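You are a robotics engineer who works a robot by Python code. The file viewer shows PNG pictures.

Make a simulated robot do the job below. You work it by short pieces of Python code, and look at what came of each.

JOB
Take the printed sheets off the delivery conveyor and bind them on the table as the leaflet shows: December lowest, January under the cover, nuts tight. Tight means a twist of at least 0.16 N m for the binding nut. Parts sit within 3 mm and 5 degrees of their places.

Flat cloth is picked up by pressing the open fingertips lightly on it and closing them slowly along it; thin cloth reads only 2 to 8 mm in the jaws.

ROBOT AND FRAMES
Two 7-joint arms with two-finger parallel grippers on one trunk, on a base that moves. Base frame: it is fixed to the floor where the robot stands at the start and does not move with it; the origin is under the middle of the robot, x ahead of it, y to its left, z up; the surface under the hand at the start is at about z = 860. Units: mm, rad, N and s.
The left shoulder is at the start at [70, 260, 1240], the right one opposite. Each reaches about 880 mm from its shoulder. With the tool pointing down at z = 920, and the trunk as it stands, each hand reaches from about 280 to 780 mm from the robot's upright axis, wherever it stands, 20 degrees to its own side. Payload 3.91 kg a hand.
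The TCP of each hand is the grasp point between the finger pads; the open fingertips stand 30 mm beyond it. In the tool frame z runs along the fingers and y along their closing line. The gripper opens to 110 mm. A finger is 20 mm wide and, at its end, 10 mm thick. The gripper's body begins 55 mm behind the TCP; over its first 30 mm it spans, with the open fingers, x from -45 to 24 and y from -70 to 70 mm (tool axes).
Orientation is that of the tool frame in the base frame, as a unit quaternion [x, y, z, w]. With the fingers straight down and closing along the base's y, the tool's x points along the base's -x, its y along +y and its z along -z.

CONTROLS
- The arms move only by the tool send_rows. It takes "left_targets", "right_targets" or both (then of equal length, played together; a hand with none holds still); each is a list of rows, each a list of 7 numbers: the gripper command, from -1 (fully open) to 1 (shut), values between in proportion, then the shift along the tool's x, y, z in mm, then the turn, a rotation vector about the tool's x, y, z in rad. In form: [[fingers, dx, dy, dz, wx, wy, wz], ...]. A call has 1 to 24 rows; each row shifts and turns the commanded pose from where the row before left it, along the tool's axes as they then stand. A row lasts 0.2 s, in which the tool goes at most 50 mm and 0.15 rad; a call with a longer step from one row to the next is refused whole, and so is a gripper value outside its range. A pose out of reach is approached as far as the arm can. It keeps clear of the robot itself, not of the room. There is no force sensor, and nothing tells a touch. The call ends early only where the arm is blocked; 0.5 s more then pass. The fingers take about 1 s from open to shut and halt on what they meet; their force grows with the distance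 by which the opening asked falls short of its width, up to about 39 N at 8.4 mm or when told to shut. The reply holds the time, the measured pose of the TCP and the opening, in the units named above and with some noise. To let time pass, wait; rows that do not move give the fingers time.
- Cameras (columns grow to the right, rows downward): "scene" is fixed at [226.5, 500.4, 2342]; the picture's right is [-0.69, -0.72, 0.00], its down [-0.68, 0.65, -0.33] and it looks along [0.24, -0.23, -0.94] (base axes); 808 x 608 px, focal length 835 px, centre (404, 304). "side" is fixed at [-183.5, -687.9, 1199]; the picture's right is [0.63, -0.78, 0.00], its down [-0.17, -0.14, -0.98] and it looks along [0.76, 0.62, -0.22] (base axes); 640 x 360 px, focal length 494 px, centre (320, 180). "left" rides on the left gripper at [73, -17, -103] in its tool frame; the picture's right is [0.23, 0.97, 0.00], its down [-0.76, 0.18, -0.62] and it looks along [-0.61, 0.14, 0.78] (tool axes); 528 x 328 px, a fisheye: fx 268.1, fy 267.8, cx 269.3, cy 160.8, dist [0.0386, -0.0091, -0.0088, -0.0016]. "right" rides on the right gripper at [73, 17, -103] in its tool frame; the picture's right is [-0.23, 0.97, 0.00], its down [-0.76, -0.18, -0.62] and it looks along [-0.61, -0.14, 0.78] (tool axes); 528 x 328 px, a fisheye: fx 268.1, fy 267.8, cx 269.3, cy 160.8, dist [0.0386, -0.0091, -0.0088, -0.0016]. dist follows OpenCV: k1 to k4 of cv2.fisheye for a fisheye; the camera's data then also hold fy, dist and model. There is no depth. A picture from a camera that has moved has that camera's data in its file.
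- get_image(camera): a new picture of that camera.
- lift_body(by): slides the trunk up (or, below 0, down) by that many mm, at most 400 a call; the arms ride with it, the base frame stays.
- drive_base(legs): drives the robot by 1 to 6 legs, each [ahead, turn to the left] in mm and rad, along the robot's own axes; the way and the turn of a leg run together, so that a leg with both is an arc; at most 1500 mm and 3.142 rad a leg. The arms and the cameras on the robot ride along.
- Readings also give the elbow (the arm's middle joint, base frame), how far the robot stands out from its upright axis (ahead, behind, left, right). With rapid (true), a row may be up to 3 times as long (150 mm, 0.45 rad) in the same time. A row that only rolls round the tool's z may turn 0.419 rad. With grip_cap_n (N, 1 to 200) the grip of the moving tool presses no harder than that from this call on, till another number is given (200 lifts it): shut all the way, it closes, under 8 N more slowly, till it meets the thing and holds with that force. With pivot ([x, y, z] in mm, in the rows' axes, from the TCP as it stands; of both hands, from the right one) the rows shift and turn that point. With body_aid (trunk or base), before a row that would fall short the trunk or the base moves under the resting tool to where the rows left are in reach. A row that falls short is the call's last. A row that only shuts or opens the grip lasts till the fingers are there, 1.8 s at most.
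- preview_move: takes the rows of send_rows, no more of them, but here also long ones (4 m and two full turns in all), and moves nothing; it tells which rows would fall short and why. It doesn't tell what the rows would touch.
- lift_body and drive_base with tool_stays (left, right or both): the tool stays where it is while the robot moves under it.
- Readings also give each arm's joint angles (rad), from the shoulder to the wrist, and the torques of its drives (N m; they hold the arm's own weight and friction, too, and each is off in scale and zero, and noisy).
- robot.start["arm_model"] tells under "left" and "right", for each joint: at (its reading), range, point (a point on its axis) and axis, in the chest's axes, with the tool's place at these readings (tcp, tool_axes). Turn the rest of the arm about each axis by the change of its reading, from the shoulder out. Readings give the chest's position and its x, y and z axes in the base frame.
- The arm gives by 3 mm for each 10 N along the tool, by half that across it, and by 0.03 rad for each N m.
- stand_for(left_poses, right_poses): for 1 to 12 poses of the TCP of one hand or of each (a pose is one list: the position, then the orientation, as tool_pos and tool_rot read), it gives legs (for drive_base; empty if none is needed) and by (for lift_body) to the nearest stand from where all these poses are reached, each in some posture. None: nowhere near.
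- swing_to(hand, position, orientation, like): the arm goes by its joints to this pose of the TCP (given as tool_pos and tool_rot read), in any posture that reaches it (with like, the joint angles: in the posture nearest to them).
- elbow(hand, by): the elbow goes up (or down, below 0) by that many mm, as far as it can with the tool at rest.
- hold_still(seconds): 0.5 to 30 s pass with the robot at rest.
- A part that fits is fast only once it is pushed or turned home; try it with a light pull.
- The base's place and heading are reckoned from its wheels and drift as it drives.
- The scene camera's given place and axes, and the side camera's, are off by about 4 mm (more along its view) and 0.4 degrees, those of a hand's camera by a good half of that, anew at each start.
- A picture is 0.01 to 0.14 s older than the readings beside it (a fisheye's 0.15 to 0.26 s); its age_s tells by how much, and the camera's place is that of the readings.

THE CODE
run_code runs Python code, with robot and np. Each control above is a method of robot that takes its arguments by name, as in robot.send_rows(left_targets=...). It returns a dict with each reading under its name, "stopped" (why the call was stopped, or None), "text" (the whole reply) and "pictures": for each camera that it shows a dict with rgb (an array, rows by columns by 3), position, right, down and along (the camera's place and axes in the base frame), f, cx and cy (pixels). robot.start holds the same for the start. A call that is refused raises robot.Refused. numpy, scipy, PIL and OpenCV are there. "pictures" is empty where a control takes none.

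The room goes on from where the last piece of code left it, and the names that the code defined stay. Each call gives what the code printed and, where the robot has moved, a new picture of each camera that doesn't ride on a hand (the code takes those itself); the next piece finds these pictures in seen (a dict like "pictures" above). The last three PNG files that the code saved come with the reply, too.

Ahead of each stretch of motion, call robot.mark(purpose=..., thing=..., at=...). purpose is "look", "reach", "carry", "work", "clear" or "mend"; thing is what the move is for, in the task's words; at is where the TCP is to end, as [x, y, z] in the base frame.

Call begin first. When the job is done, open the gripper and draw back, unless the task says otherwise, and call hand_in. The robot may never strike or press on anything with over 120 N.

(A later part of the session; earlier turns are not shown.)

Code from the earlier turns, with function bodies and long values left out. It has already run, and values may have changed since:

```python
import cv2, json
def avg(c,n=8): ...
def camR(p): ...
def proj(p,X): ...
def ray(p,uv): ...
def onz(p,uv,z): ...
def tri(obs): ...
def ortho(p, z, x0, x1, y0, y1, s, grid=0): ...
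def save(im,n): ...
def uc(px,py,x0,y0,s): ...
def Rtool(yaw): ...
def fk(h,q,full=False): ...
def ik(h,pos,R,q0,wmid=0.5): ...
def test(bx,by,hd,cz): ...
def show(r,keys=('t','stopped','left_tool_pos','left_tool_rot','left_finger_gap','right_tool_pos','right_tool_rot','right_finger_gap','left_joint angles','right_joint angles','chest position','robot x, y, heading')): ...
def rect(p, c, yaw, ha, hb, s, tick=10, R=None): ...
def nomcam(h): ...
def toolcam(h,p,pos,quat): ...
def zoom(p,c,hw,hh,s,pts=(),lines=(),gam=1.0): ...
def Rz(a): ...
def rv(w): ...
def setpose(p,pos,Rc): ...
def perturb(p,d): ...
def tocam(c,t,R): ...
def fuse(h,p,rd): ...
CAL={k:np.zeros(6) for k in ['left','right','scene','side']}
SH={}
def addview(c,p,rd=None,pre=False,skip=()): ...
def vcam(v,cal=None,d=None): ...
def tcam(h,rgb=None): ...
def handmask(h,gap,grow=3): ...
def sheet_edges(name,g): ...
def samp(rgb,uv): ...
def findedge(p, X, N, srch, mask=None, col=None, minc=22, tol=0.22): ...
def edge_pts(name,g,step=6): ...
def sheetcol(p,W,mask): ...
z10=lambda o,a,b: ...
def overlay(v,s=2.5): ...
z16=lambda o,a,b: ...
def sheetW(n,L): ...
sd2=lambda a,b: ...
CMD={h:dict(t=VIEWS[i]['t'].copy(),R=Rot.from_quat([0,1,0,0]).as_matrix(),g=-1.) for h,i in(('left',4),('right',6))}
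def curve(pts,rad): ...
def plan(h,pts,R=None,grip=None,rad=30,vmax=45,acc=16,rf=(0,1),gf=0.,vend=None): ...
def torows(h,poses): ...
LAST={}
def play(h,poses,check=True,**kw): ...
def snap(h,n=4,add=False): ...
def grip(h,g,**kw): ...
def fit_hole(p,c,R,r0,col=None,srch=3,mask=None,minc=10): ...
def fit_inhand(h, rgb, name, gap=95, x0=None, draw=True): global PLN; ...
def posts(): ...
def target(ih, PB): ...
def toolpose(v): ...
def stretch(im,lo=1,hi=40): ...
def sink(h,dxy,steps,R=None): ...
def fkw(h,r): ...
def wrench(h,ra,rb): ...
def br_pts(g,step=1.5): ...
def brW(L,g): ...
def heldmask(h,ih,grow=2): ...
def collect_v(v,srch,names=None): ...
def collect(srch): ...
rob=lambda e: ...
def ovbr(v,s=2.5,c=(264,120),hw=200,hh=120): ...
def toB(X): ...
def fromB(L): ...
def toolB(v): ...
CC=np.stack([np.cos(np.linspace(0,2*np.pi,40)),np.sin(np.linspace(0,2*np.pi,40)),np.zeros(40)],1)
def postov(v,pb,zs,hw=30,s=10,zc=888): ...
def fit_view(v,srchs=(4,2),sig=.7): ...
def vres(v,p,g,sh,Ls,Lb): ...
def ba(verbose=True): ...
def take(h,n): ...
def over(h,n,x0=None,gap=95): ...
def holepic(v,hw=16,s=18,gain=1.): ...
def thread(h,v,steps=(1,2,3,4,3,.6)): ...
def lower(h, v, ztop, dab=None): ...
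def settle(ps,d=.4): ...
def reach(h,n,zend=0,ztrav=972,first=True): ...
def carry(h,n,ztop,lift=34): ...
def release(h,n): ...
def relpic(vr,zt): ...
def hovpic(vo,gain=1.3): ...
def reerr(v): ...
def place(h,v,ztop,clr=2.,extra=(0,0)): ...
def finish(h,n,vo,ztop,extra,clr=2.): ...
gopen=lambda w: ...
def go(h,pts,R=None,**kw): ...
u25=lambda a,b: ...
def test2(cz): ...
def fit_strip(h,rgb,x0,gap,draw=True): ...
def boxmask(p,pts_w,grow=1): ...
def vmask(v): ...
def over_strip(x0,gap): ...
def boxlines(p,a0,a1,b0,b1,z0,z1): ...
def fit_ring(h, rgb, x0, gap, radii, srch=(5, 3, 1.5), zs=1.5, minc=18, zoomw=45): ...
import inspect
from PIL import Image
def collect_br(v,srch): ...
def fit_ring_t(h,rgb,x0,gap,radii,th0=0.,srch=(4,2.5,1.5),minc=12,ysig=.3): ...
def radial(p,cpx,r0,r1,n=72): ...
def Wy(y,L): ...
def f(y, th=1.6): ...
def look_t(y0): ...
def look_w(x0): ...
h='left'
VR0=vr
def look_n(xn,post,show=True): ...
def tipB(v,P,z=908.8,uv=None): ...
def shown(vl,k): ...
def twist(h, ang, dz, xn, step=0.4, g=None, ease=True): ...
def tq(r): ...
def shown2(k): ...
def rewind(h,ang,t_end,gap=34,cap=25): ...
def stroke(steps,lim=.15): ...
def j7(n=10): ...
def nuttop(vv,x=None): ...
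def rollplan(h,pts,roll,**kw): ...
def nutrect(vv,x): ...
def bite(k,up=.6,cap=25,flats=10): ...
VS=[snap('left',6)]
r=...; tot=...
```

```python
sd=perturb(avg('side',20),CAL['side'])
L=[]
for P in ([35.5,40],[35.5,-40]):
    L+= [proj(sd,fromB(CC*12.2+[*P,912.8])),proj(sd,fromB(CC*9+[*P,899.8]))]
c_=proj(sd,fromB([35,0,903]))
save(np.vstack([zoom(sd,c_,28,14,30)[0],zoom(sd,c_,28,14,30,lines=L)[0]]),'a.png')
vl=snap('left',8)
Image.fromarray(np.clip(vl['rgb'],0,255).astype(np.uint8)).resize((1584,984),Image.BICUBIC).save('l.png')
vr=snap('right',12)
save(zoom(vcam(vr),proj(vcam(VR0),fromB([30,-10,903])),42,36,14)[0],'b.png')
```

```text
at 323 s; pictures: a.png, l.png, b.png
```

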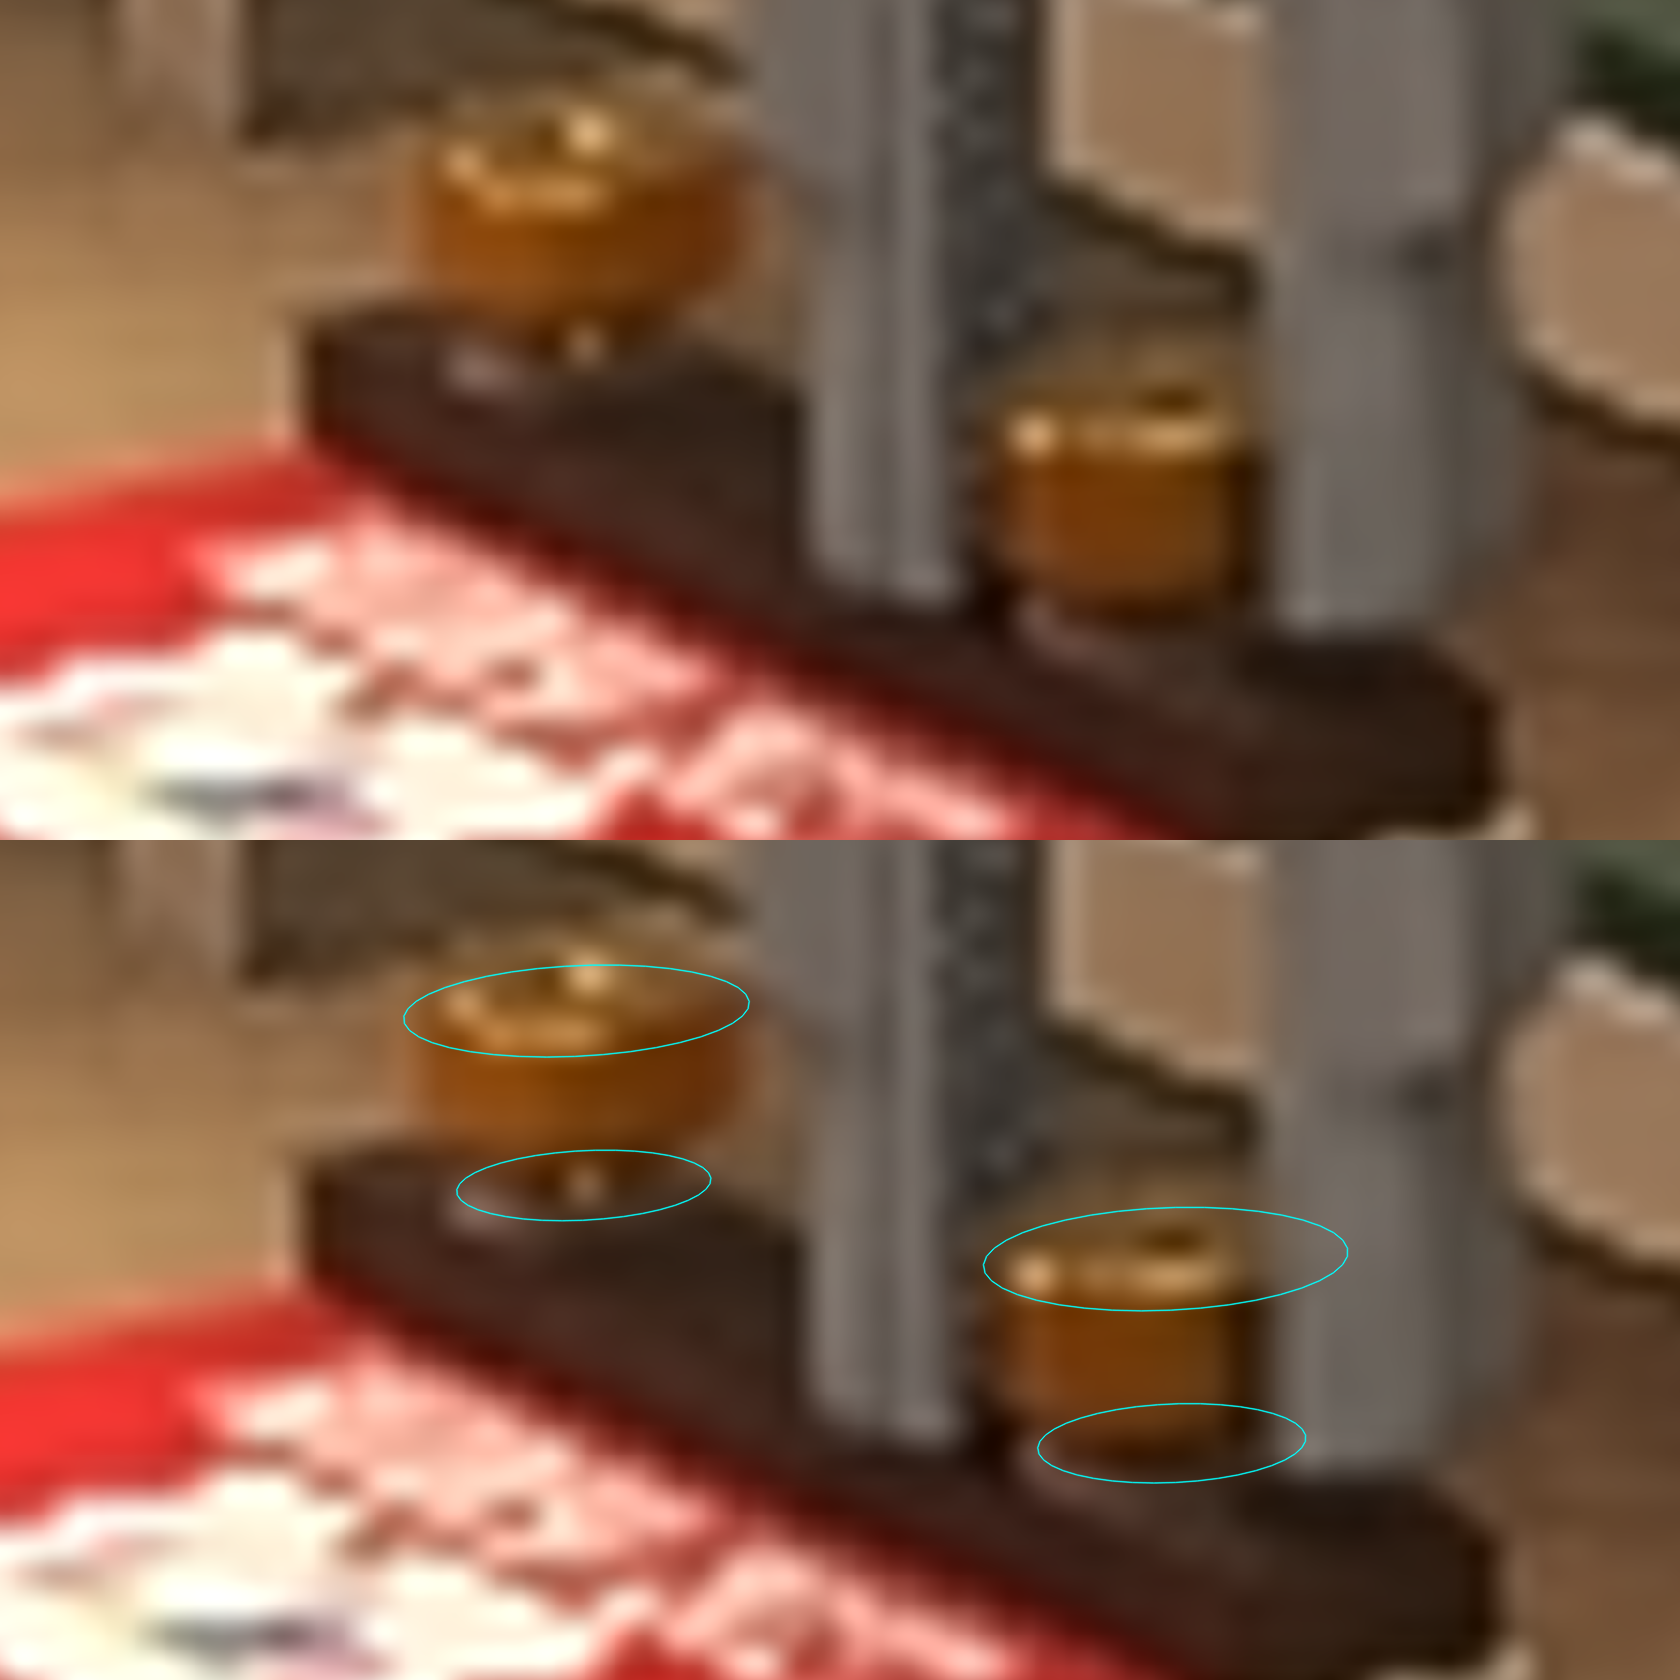

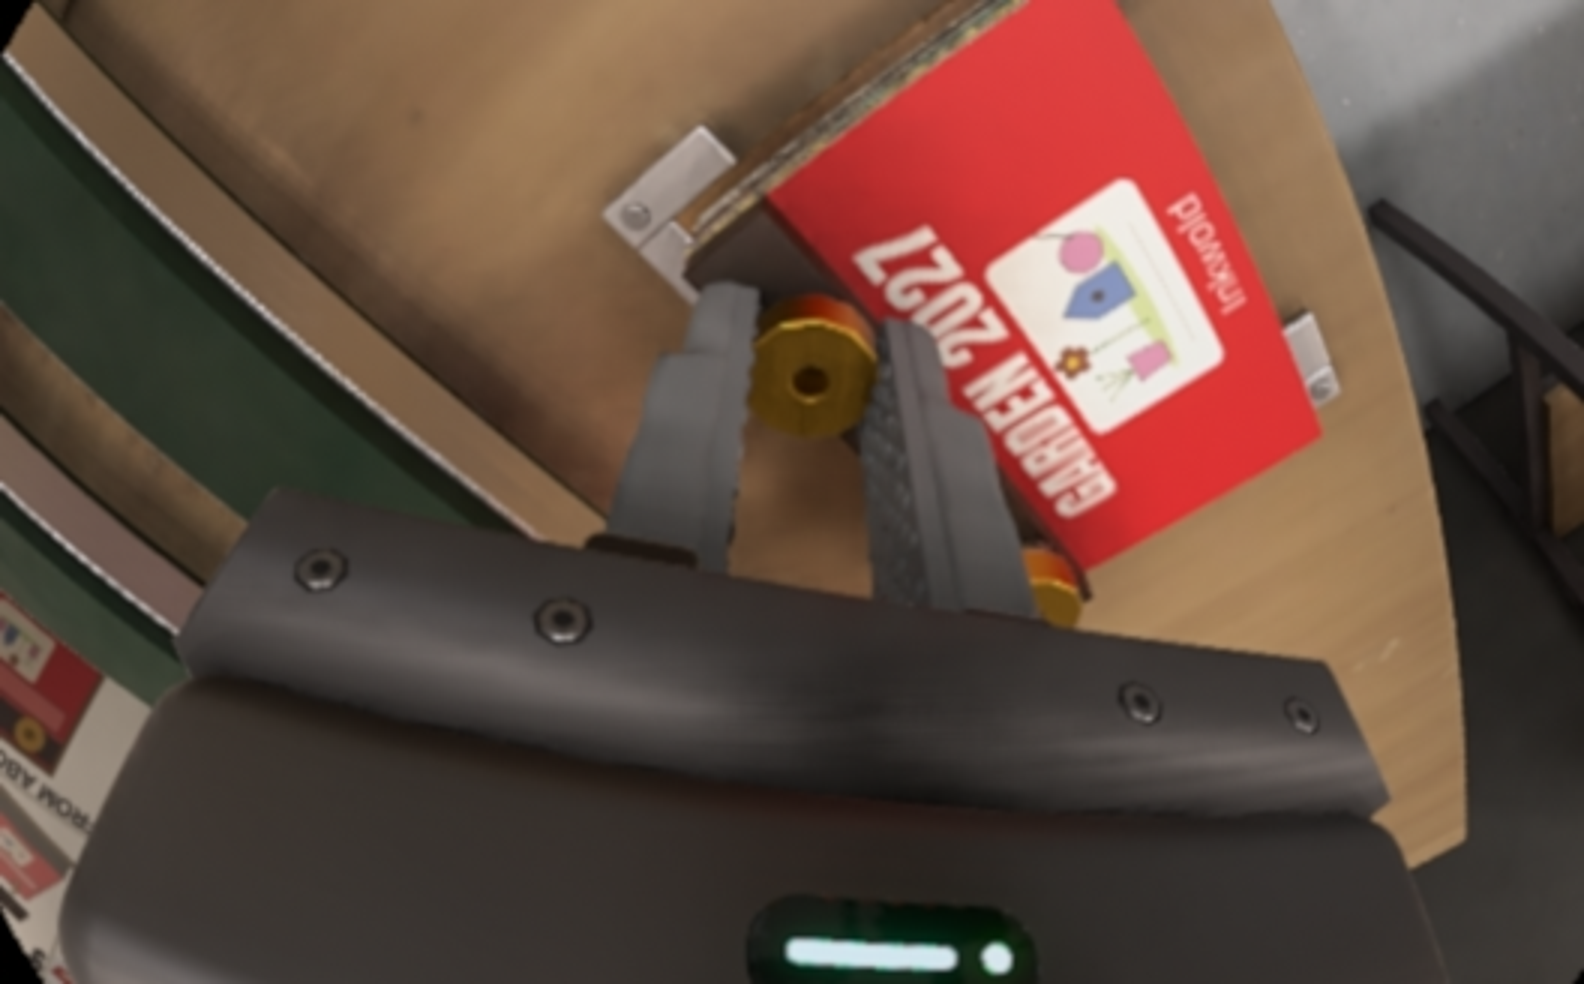

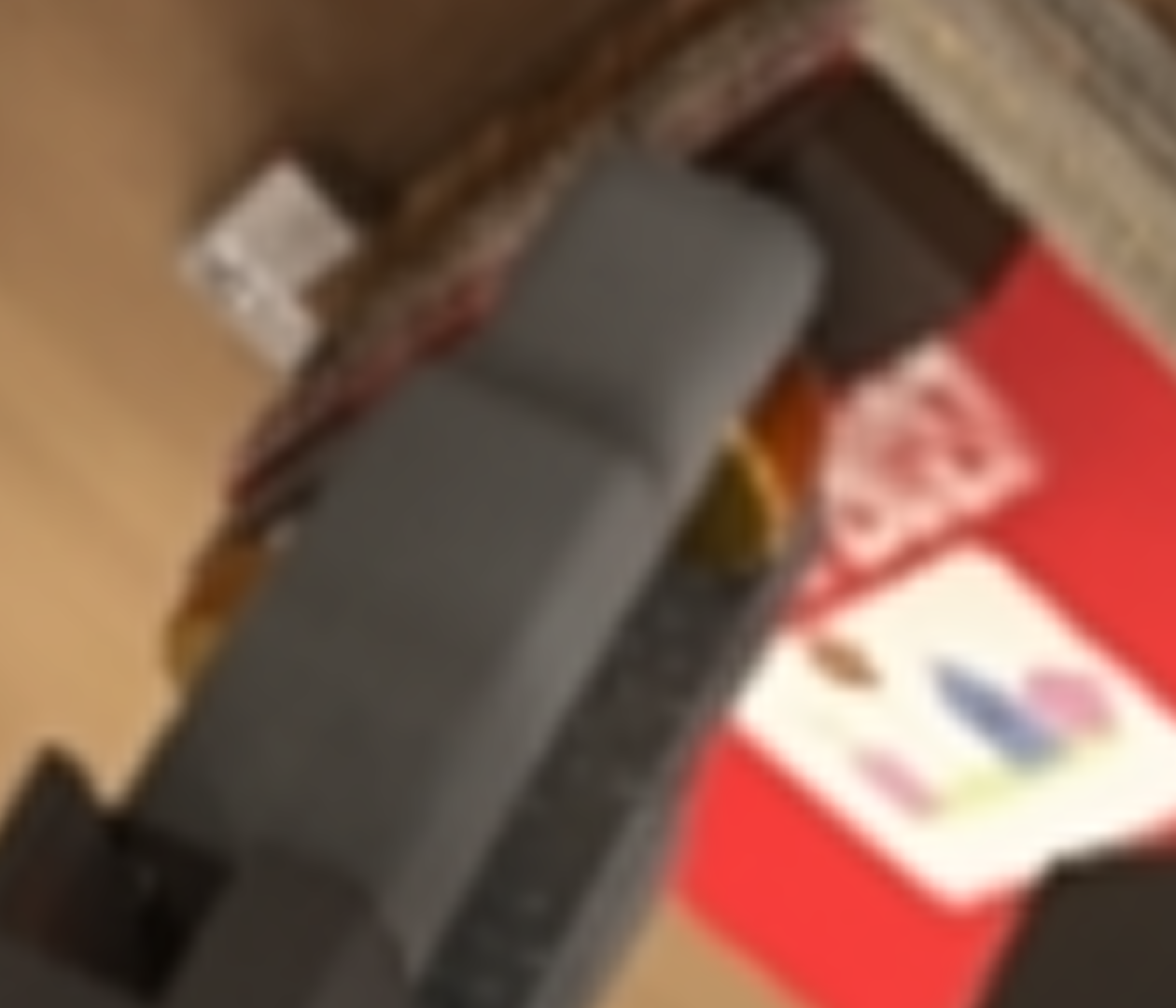

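```python
def tight(r): return r['left_joint torques'][6]<-.2 or r['left_finger_gap']>23.0
r=play(h,twist(h,.41,.05,[0,0],step=.415),check=False); tq(r); VS=[snap('left',6)]; tot=0
if not tight(r):
    bite(1,up=1.2,cap=200,flats=9)
    r=LAST['r']
    while not tight(r) and tot<4.5:
        a_=.78
        r=play(h,twist(h,a_,.6 if tot==0 else .13,[0,0],step=.415),check=False); tq(r); tot+=a_; VS.append(snap('left',6))
print(tot)
save(np.hstack([nuttop(q) for q in VS[-3:]]),'b.png')
```

```text
left 1 rows t 323.2 stopped None cmd [467.3  26.1 934.3] err [ 3.9 -1.5 -2. ] [ 2.  -2.  -2.7] gap 22.2 chest z 1393.3 q [1.47, -0.115, -2.248, 1.852, -0.949, -0.272, -2.791]
force [-0.9  0.6  6.9] j7 torque -0.11 j7 -2.791  a turn about the tool's z of: [0.349, -5.934]
every row is in reach
left 13 rows t 326.9 stopped None cmd [467.3  26.1 935.5] err [ 2.6 -0.7 -2. ] [-1.4 -1.4  6.8] gap 34.6 chest z 1393.6 q [1.299, -0.003, -1.995, 1.822, -1.223, -0.37, 1.833]
force [ 1.6  1.4 -0.1] j7 torque 0.0 j7 1.833  a turn about the tool's z of: [5.061, -1.222]
ring [-1.74 -0.73 20.19] n 95 edge {0: 0.03, 1: -0.3}
left 1 rows t 328.2 stopped None cmd [466.6  25.8 935.5] err [ 3.8 -2.4 -2.5] [-1.4 -4.2  6.8] gap 22.3 chest z 1393.6 q [1.297, -0.005, -1.995, 1.824, -1.225, -0.372, 1.836]
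Traceback (most recent call last):
  File "code128", line 4, in <module>
    bite(1,up=1.2,cap=200,flats=9)
    ~~~~^^^^^^^^^^^^^^^^^^^^^^^^^^
  File "code123", line 13, in bite
    r=play(h,[(t1,c['R'],1.0)],check=False,grip_cap_n=cap); tq(r)
  File "code12", line 48, in play
    if r['stopped'] or np.linalg.norm(e)>5: raise RuntimeError(r['text'])
                                            ^^^^^^^^^^^^^^^^^^^^^^^^^^^^^
RuntimeError: t: 328.2
left_tool_pos: [470.4, 23.4, 933.0]
left_tool_rot: [0.702, 0.713, 0.001, 0.002]
left_finger_gap: 22.3
left_joint angles: [1.297, -0.005, -1.995, 1.824, -1.225, -0.372, 1.836]
left_joint torques: [17.95, -0.5, 6.01, 2.87, -0.3, 0.25, -0.09]
left_elbow: [548.5, 231.5, 1279.9]
right_tool_pos: [420.5, -206.6, 980.5]
right_tool_rot: [0.975, -0.223, 0.001, -0.002]
right_finger_gap: 30.4
right_joint angles: [1.417, 0.443, -2.128, 2.37, -1.208, -0.538, 0.745]
right_joint torques: [14.83, 1.23, 3.95, 3.65, -0.27, -0.04, 0.01]
right_elbow: [536.1, -399.2, 1324.7]
left joints allow a turn about the tool's z of: [5.061, -1.222]
trunk travel left (down, up): [-905.0, 35.0]
robot x, y, heading: [118.7, 2.8, 0.002]
stands out: [505.0, 284.0, 326.0, 476.0]
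chest position: [118.7, -0.2, 1393.6]
chest axes: [[1.0, 0.0013, -0.0003], [-0.0013, 1.0, 0.0003], [0.0003, -0.0003, 1.0]]
at 328 s; pictures: scene, side, a.png
```

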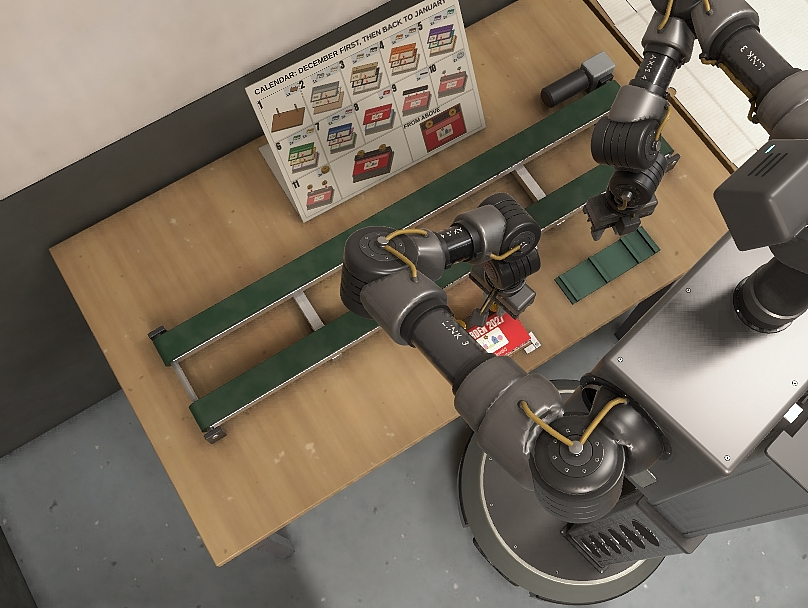

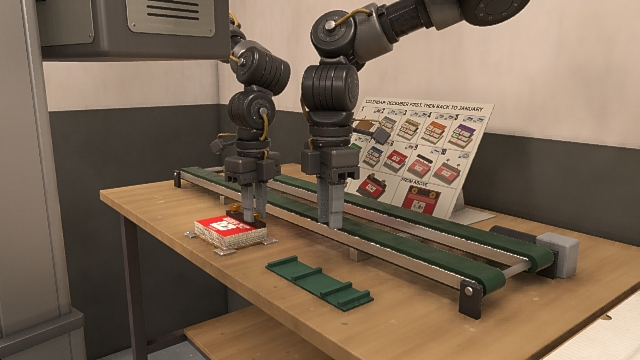

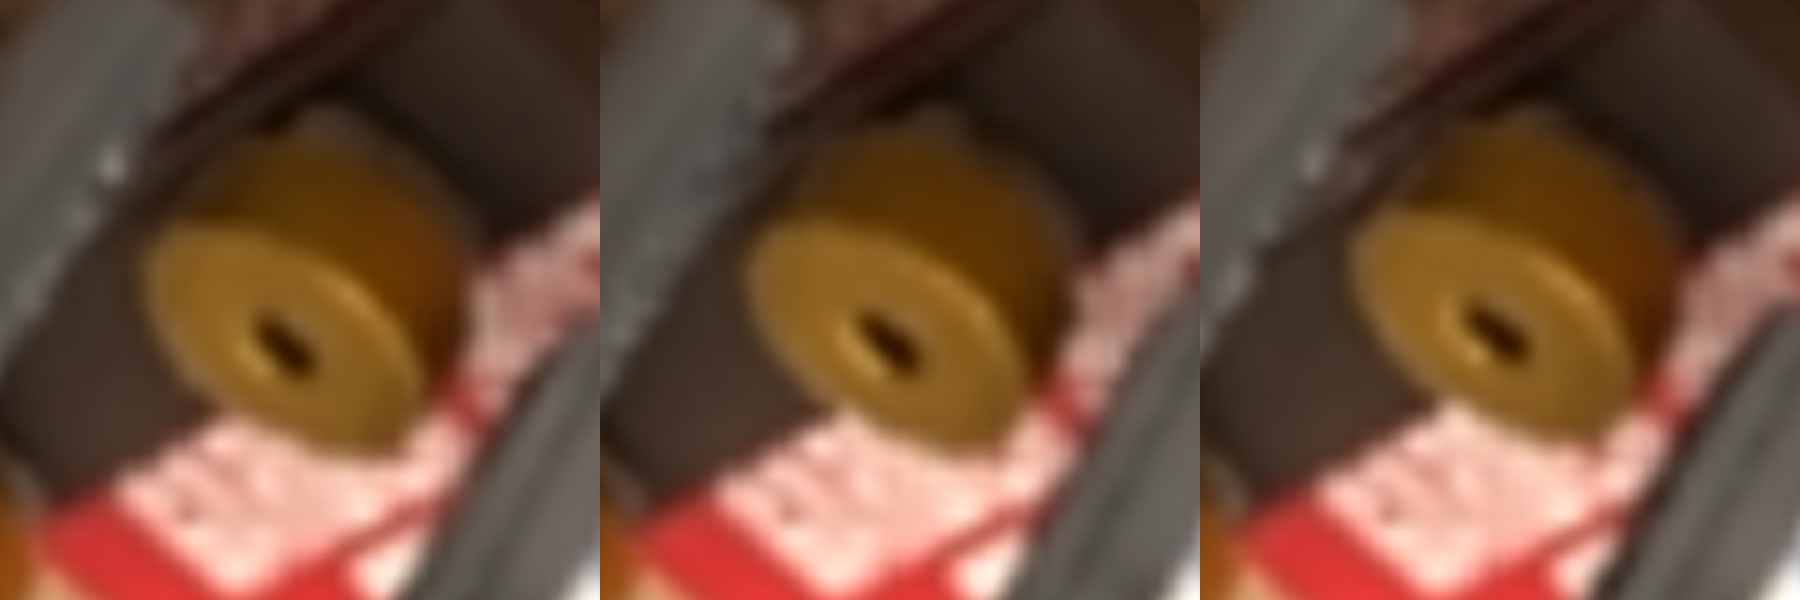

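```python
exec(inspect.getsource(play).replace('np.linalg.norm(e)>5','np.linalg.norm(e)>6.5'))
r=LAST['r']; tq(r); tot=0; VS=[snap('left',6)]
while not tight(r) and tot<4.5:
    a_=.77
    r=play(h,twist(h,a_,.5 if tot==0 else .13,[0,0],step=.415),check=False); tq(r); tot+=a_; VS.append(snap('left',6))
print(tot)
save(np.hstack([nuttop(q) for q in VS[-3:]]),'b.png')
```

```text
force [ 2.4 -1.3 -1.2] j7 torque -0.09 j7 1.836  a turn about the tool's z of: [5.061, -1.222]
left 2 rows t 329.1 stopped None cmd [466.6  25.8 935. ] err [ 3.1  0.4 -1.7] [-3.7 -1.6  5. ] gap 22.2 chest z 1392.2 q [1.356, -0.033, -2.079, 1.84, -1.136, -0.337, 1.096]
force [2.8 1.2 0.2] j7 torque -0.19 j7 1.096  a turn about the tool's z of: [4.189, -1.92]
left 2 rows t 330.1 stopped None cmd [466.6  25.8 934.9] err [ 1.3 -0.  -2.6] [-0.   2.   6.5] gap 22.1 chest z 1395.6 q [1.412, -0.073, -2.171, 1.848, -1.037, -0.305, 0.358]
force [-0.7  0.2 -1.1] j7 torque 0.03 j7 0.358  a turn about the tool's z of: [3.491, -2.618]
left 2 rows t 331.0 stopped None cmd [466.6  25.8 934.8] err [ 2.4 -1.2 -1. ] [ 5.2  2.3 -1.6] gap 22.5 chest z 1394.2 q [1.457, -0.106, -2.231, 1.852, -0.97, -0.274, -0.394]
force [-1.2  1.1  1.7] j7 torque 0.03 j7 -0.394  a turn about the tool's z of: [2.618, -3.491]
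left 2 rows t 331.9 stopped None cmd [466.6  25.8 934.6] err [ 2.2 -0.9 -2.6] [ 0.  0. -1.] gap 22.7 chest z 1396.2 q [1.429, -0.087, -2.199, 1.841, -1.004, -0.291, -1.187]
force [ 0.8 -1.8  1.4] j7 torque 0.01 j7 -1.187  a turn about the tool's z of: [1.92, -4.189]
left 2 rows t 332.8 stopped None cmd [466.6  25.8 934.5] err [ 2.1 -1.7 -2.3] [0.  0.  4.3] gap 22.8 chest z 1394.5 q [1.445, -0.098, -2.215, 1.85, -0.986, -0.286, -1.936]
force [-0.3  0.2  1.9] j7 torque 0.03 j7 -1.936  a turn about the tool's z of: [1.222, -5.061]
left 2 rows t 334.3 stopped None cmd [466.6  25.8 934.4] err [ 2.6 -0.2 -1.6] [-0.1  2.  -1.1] gap 22.8 chest z 1396.1 q [1.459, -0.112, -2.248, 1.847, -0.948, -0.276, -2.704]
force [-2.5  2.5  2.8] j7 torque -0.09 j7 -2.704  a turn about the tool's z of: [0.349, -5.76]
4.62
ring [-2.79  0.64 20.35] n 70 edge {0: 0.04, 1: -0.43}
ring [-3.17  0.67 20.34] n 66 edge {0: 0.2, 1: -0.12}
ring [-2.73  0.52 20.39] n 65 edge {0: 0.03, 1: -0.14}
at 334 s; pictures: scene, side, b.png
```

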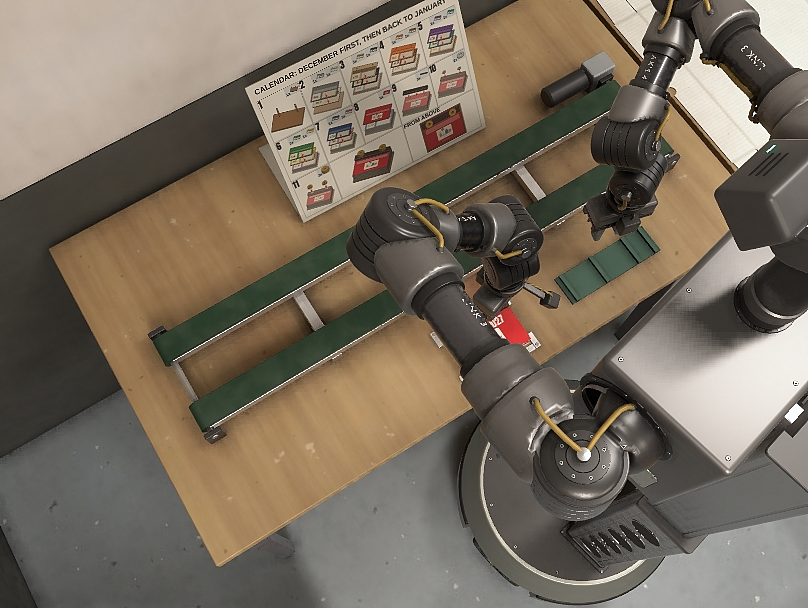

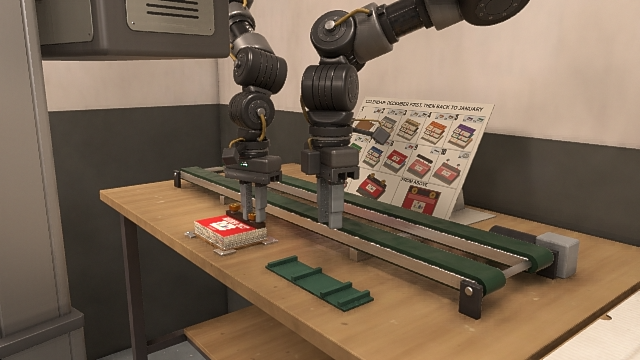

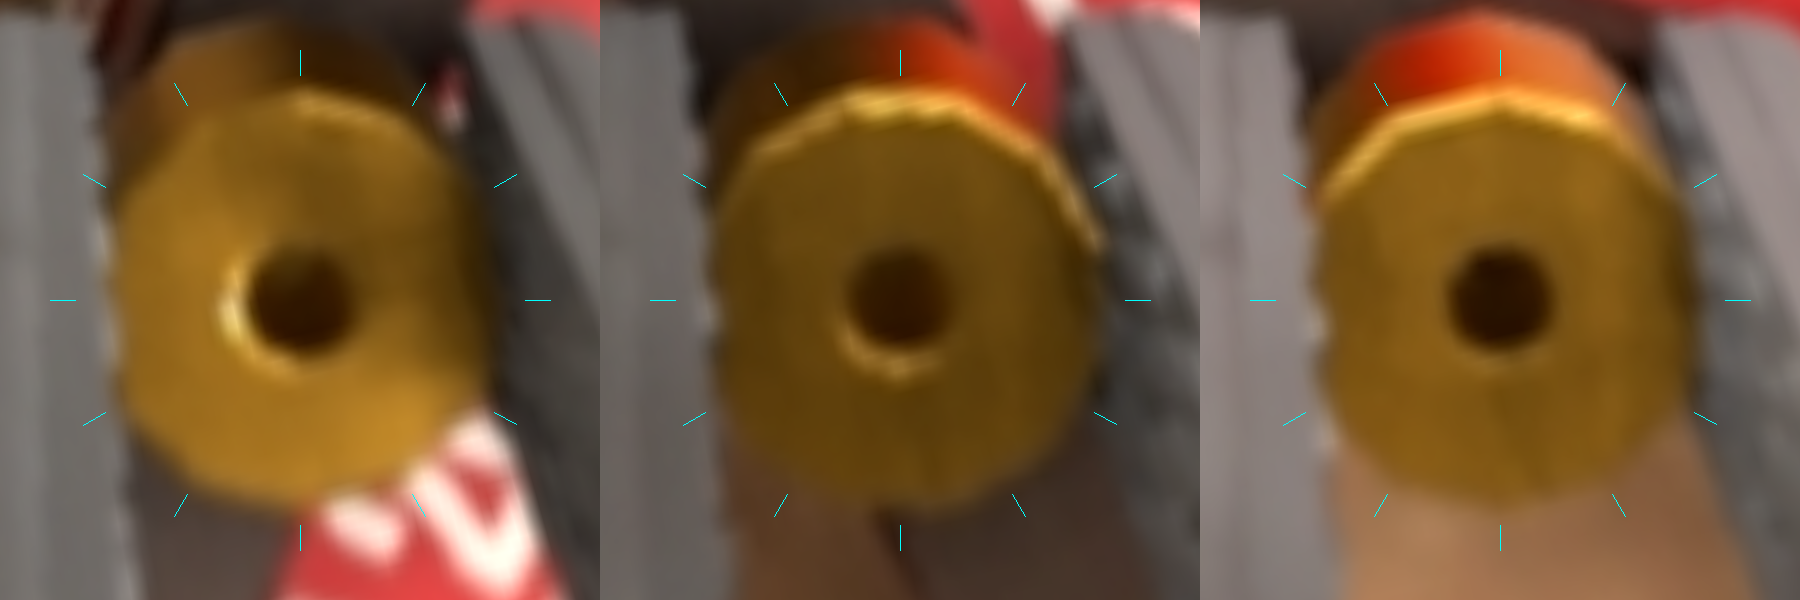

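```python
ims=[nuttop(q) for q in VS]; 
r=play(h,twist(h,.24,0.3,[0,0],step=.12),check=False); tq(r)
ims.append(nuttop(snap('left',6)))
save(cv2.resize(np.vstack([np.hstack(ims[:4]),np.hstack(ims[4:8])]),None,fx=.75,fy=.75,interpolation=cv2.INTER_AREA),'b.png')
```

```text
ring [-1.3   0.11 20.34] n 68 edge {0: 0.11, 1: -0.52}
ring [-1.74  0.51 20.4 ] n 44 edge {0: 0.19, 1: -0.54}
ring [ 0.25  0.41 20.52] n 44 edge {0: -0.79, 1: -0.19}
ring [-2.24  0.17 20.46] n 70 edge {0: -0.22, 1: -0.58}
ring [-2.79  0.64 20.35] n 70 edge {0: 0.04, 1: -0.43}
ring [-3.17  0.67 20.34] n 66 edge {0: 0.2, 1: -0.12}
ring [-2.73  0.52 20.39] n 65 edge {0: 0.03, 1: -0.14}
left 2 rows t 335.1 stopped None cmd [466.6  25.8 934.1] err [ 3.  -0.4 -1.4] [ 2.3  3.9 20.8] gap 22.8 chest z 1396.1 q [1.477, -0.127, -2.274, 1.845, -0.922, -0.262, -2.915]
force [-1.8  2.7  2.5] j7 torque -0.55 j7 -2.915  a turn about the tool's z of: [0.175, -6.109]
ring [-2.31  0.53 20.4 ] n 71 edge {0: -0.09, 1: -0.22}
at 335 s; pictures: scene, side, b.png
```

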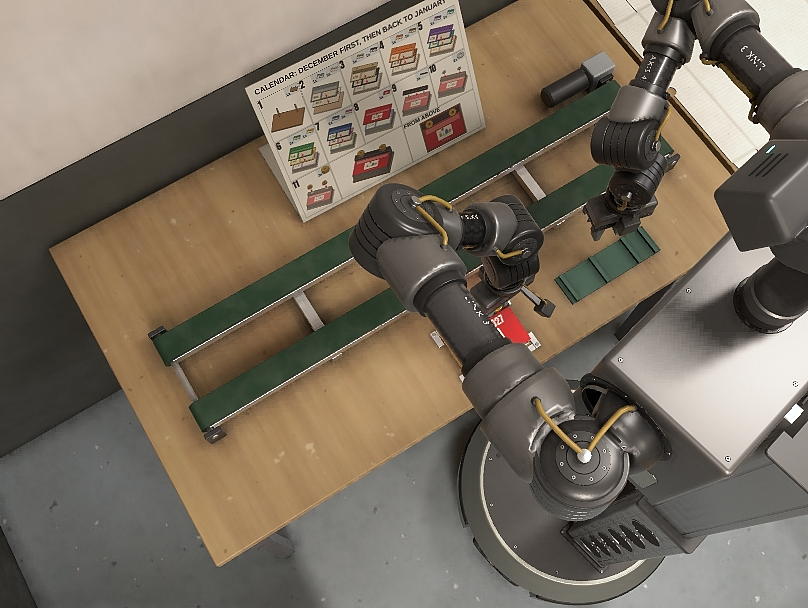

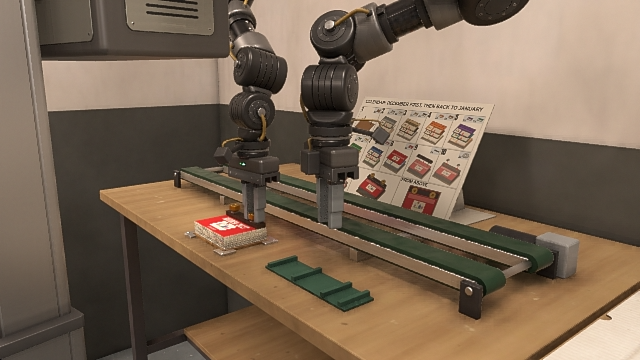

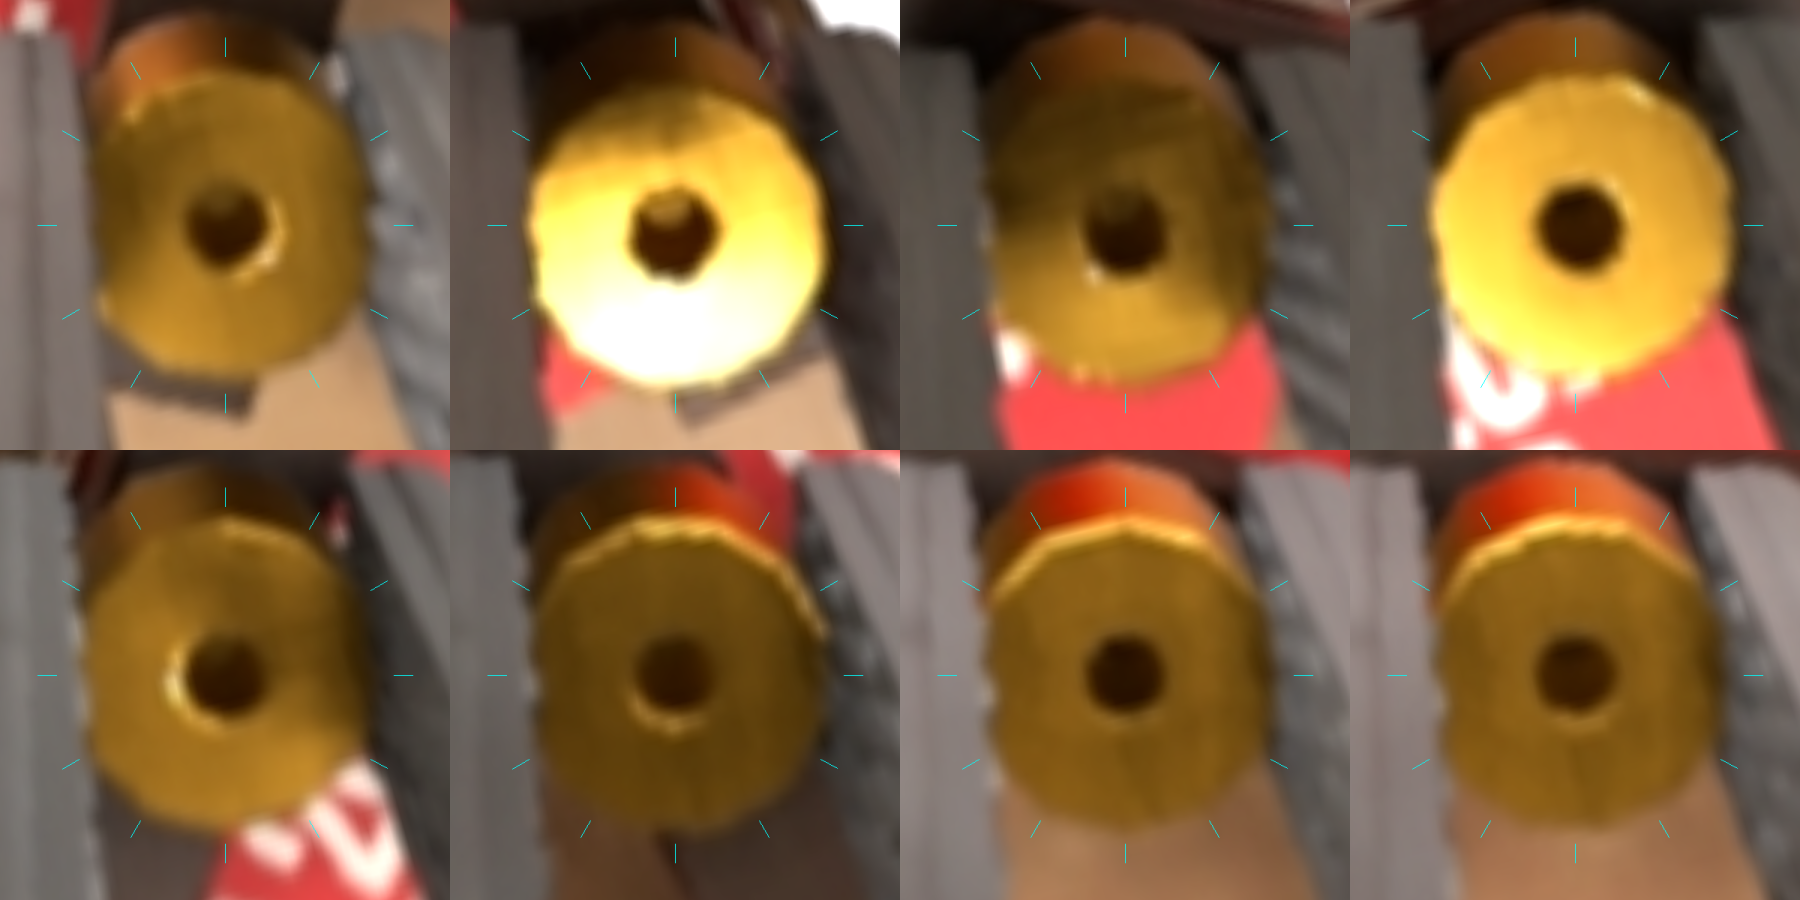

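```python
c=CMD[h]
tp=fromB([28,25,995])
robot.mark(purpose='clear',thing='binding nut',at=tp.tolist())
r=grip(h,gopen(50),grip_cap_n=200)
p1=c['t'].copy(); p1[2]=985
ps=rollplan(h,[p1,tp],-0.3,rad=25)
pv=robot.preview_move(left_targets=torows(h,ps))['text']; assert pv=='every row is in reach',pv
r=play(h,ps,check=False)
vl=snap('left',12); vl['usebr']=True; vl['skip']=set(SH); vl['held']=[]
t,R=fit_view(vl,srchs=(6,4,2),sig=2)
Image.fromarray(np.clip(vl['rgb'],0,255).astype(np.uint8)).resize((1584,984),Image.BICUBIC).save('l.png')
vr=snap('right',12); vr['usebr']=True; vr['skip']=set(SH); vr['held']=[]
save(zoom(vcam(vr),proj(vcam(VR0),fromB([15,-5,895])),64,52,12)[0],'b.png')
sd=perturb(avg('side',20),CAL['side'])
save(zoom(sd,proj(sd,fromB([0,0,885])),52,30,16)[0],'a.png')
```

```text
left 1 rows t 336.1 stopped None cmd [466.6  25.8 934.1] err [ 4.3 -0.8 -2.2] [ 4.3  3.7 -1.2] gap 49.5 chest z 1396.1 q [1.477, -0.131, -2.276, 1.843, -0.918, -0.258, -2.934]
left 8 rows t 337.8 stopped None cmd [474.8  89.8 995. ] err [ 4.3 -1.2 -0.7] [-2.  -0.2  5. ] gap 49.5 chest z 1396.1 q [1.606, 0.07, -2.213, 2.094, -0.979, -0.272, -2.62]
view {} br 56 mad 0.1 d [-1.2  -3.62 -0.02 -0.23  0.07 -0.08] tool [476.86  85.65 993.85] -cmd [ 2.03 -4.12 -1.15] [-3.41  1.08  3.69]
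at 338 s; pictures: scene, side, l.png, b.png, a.png
```

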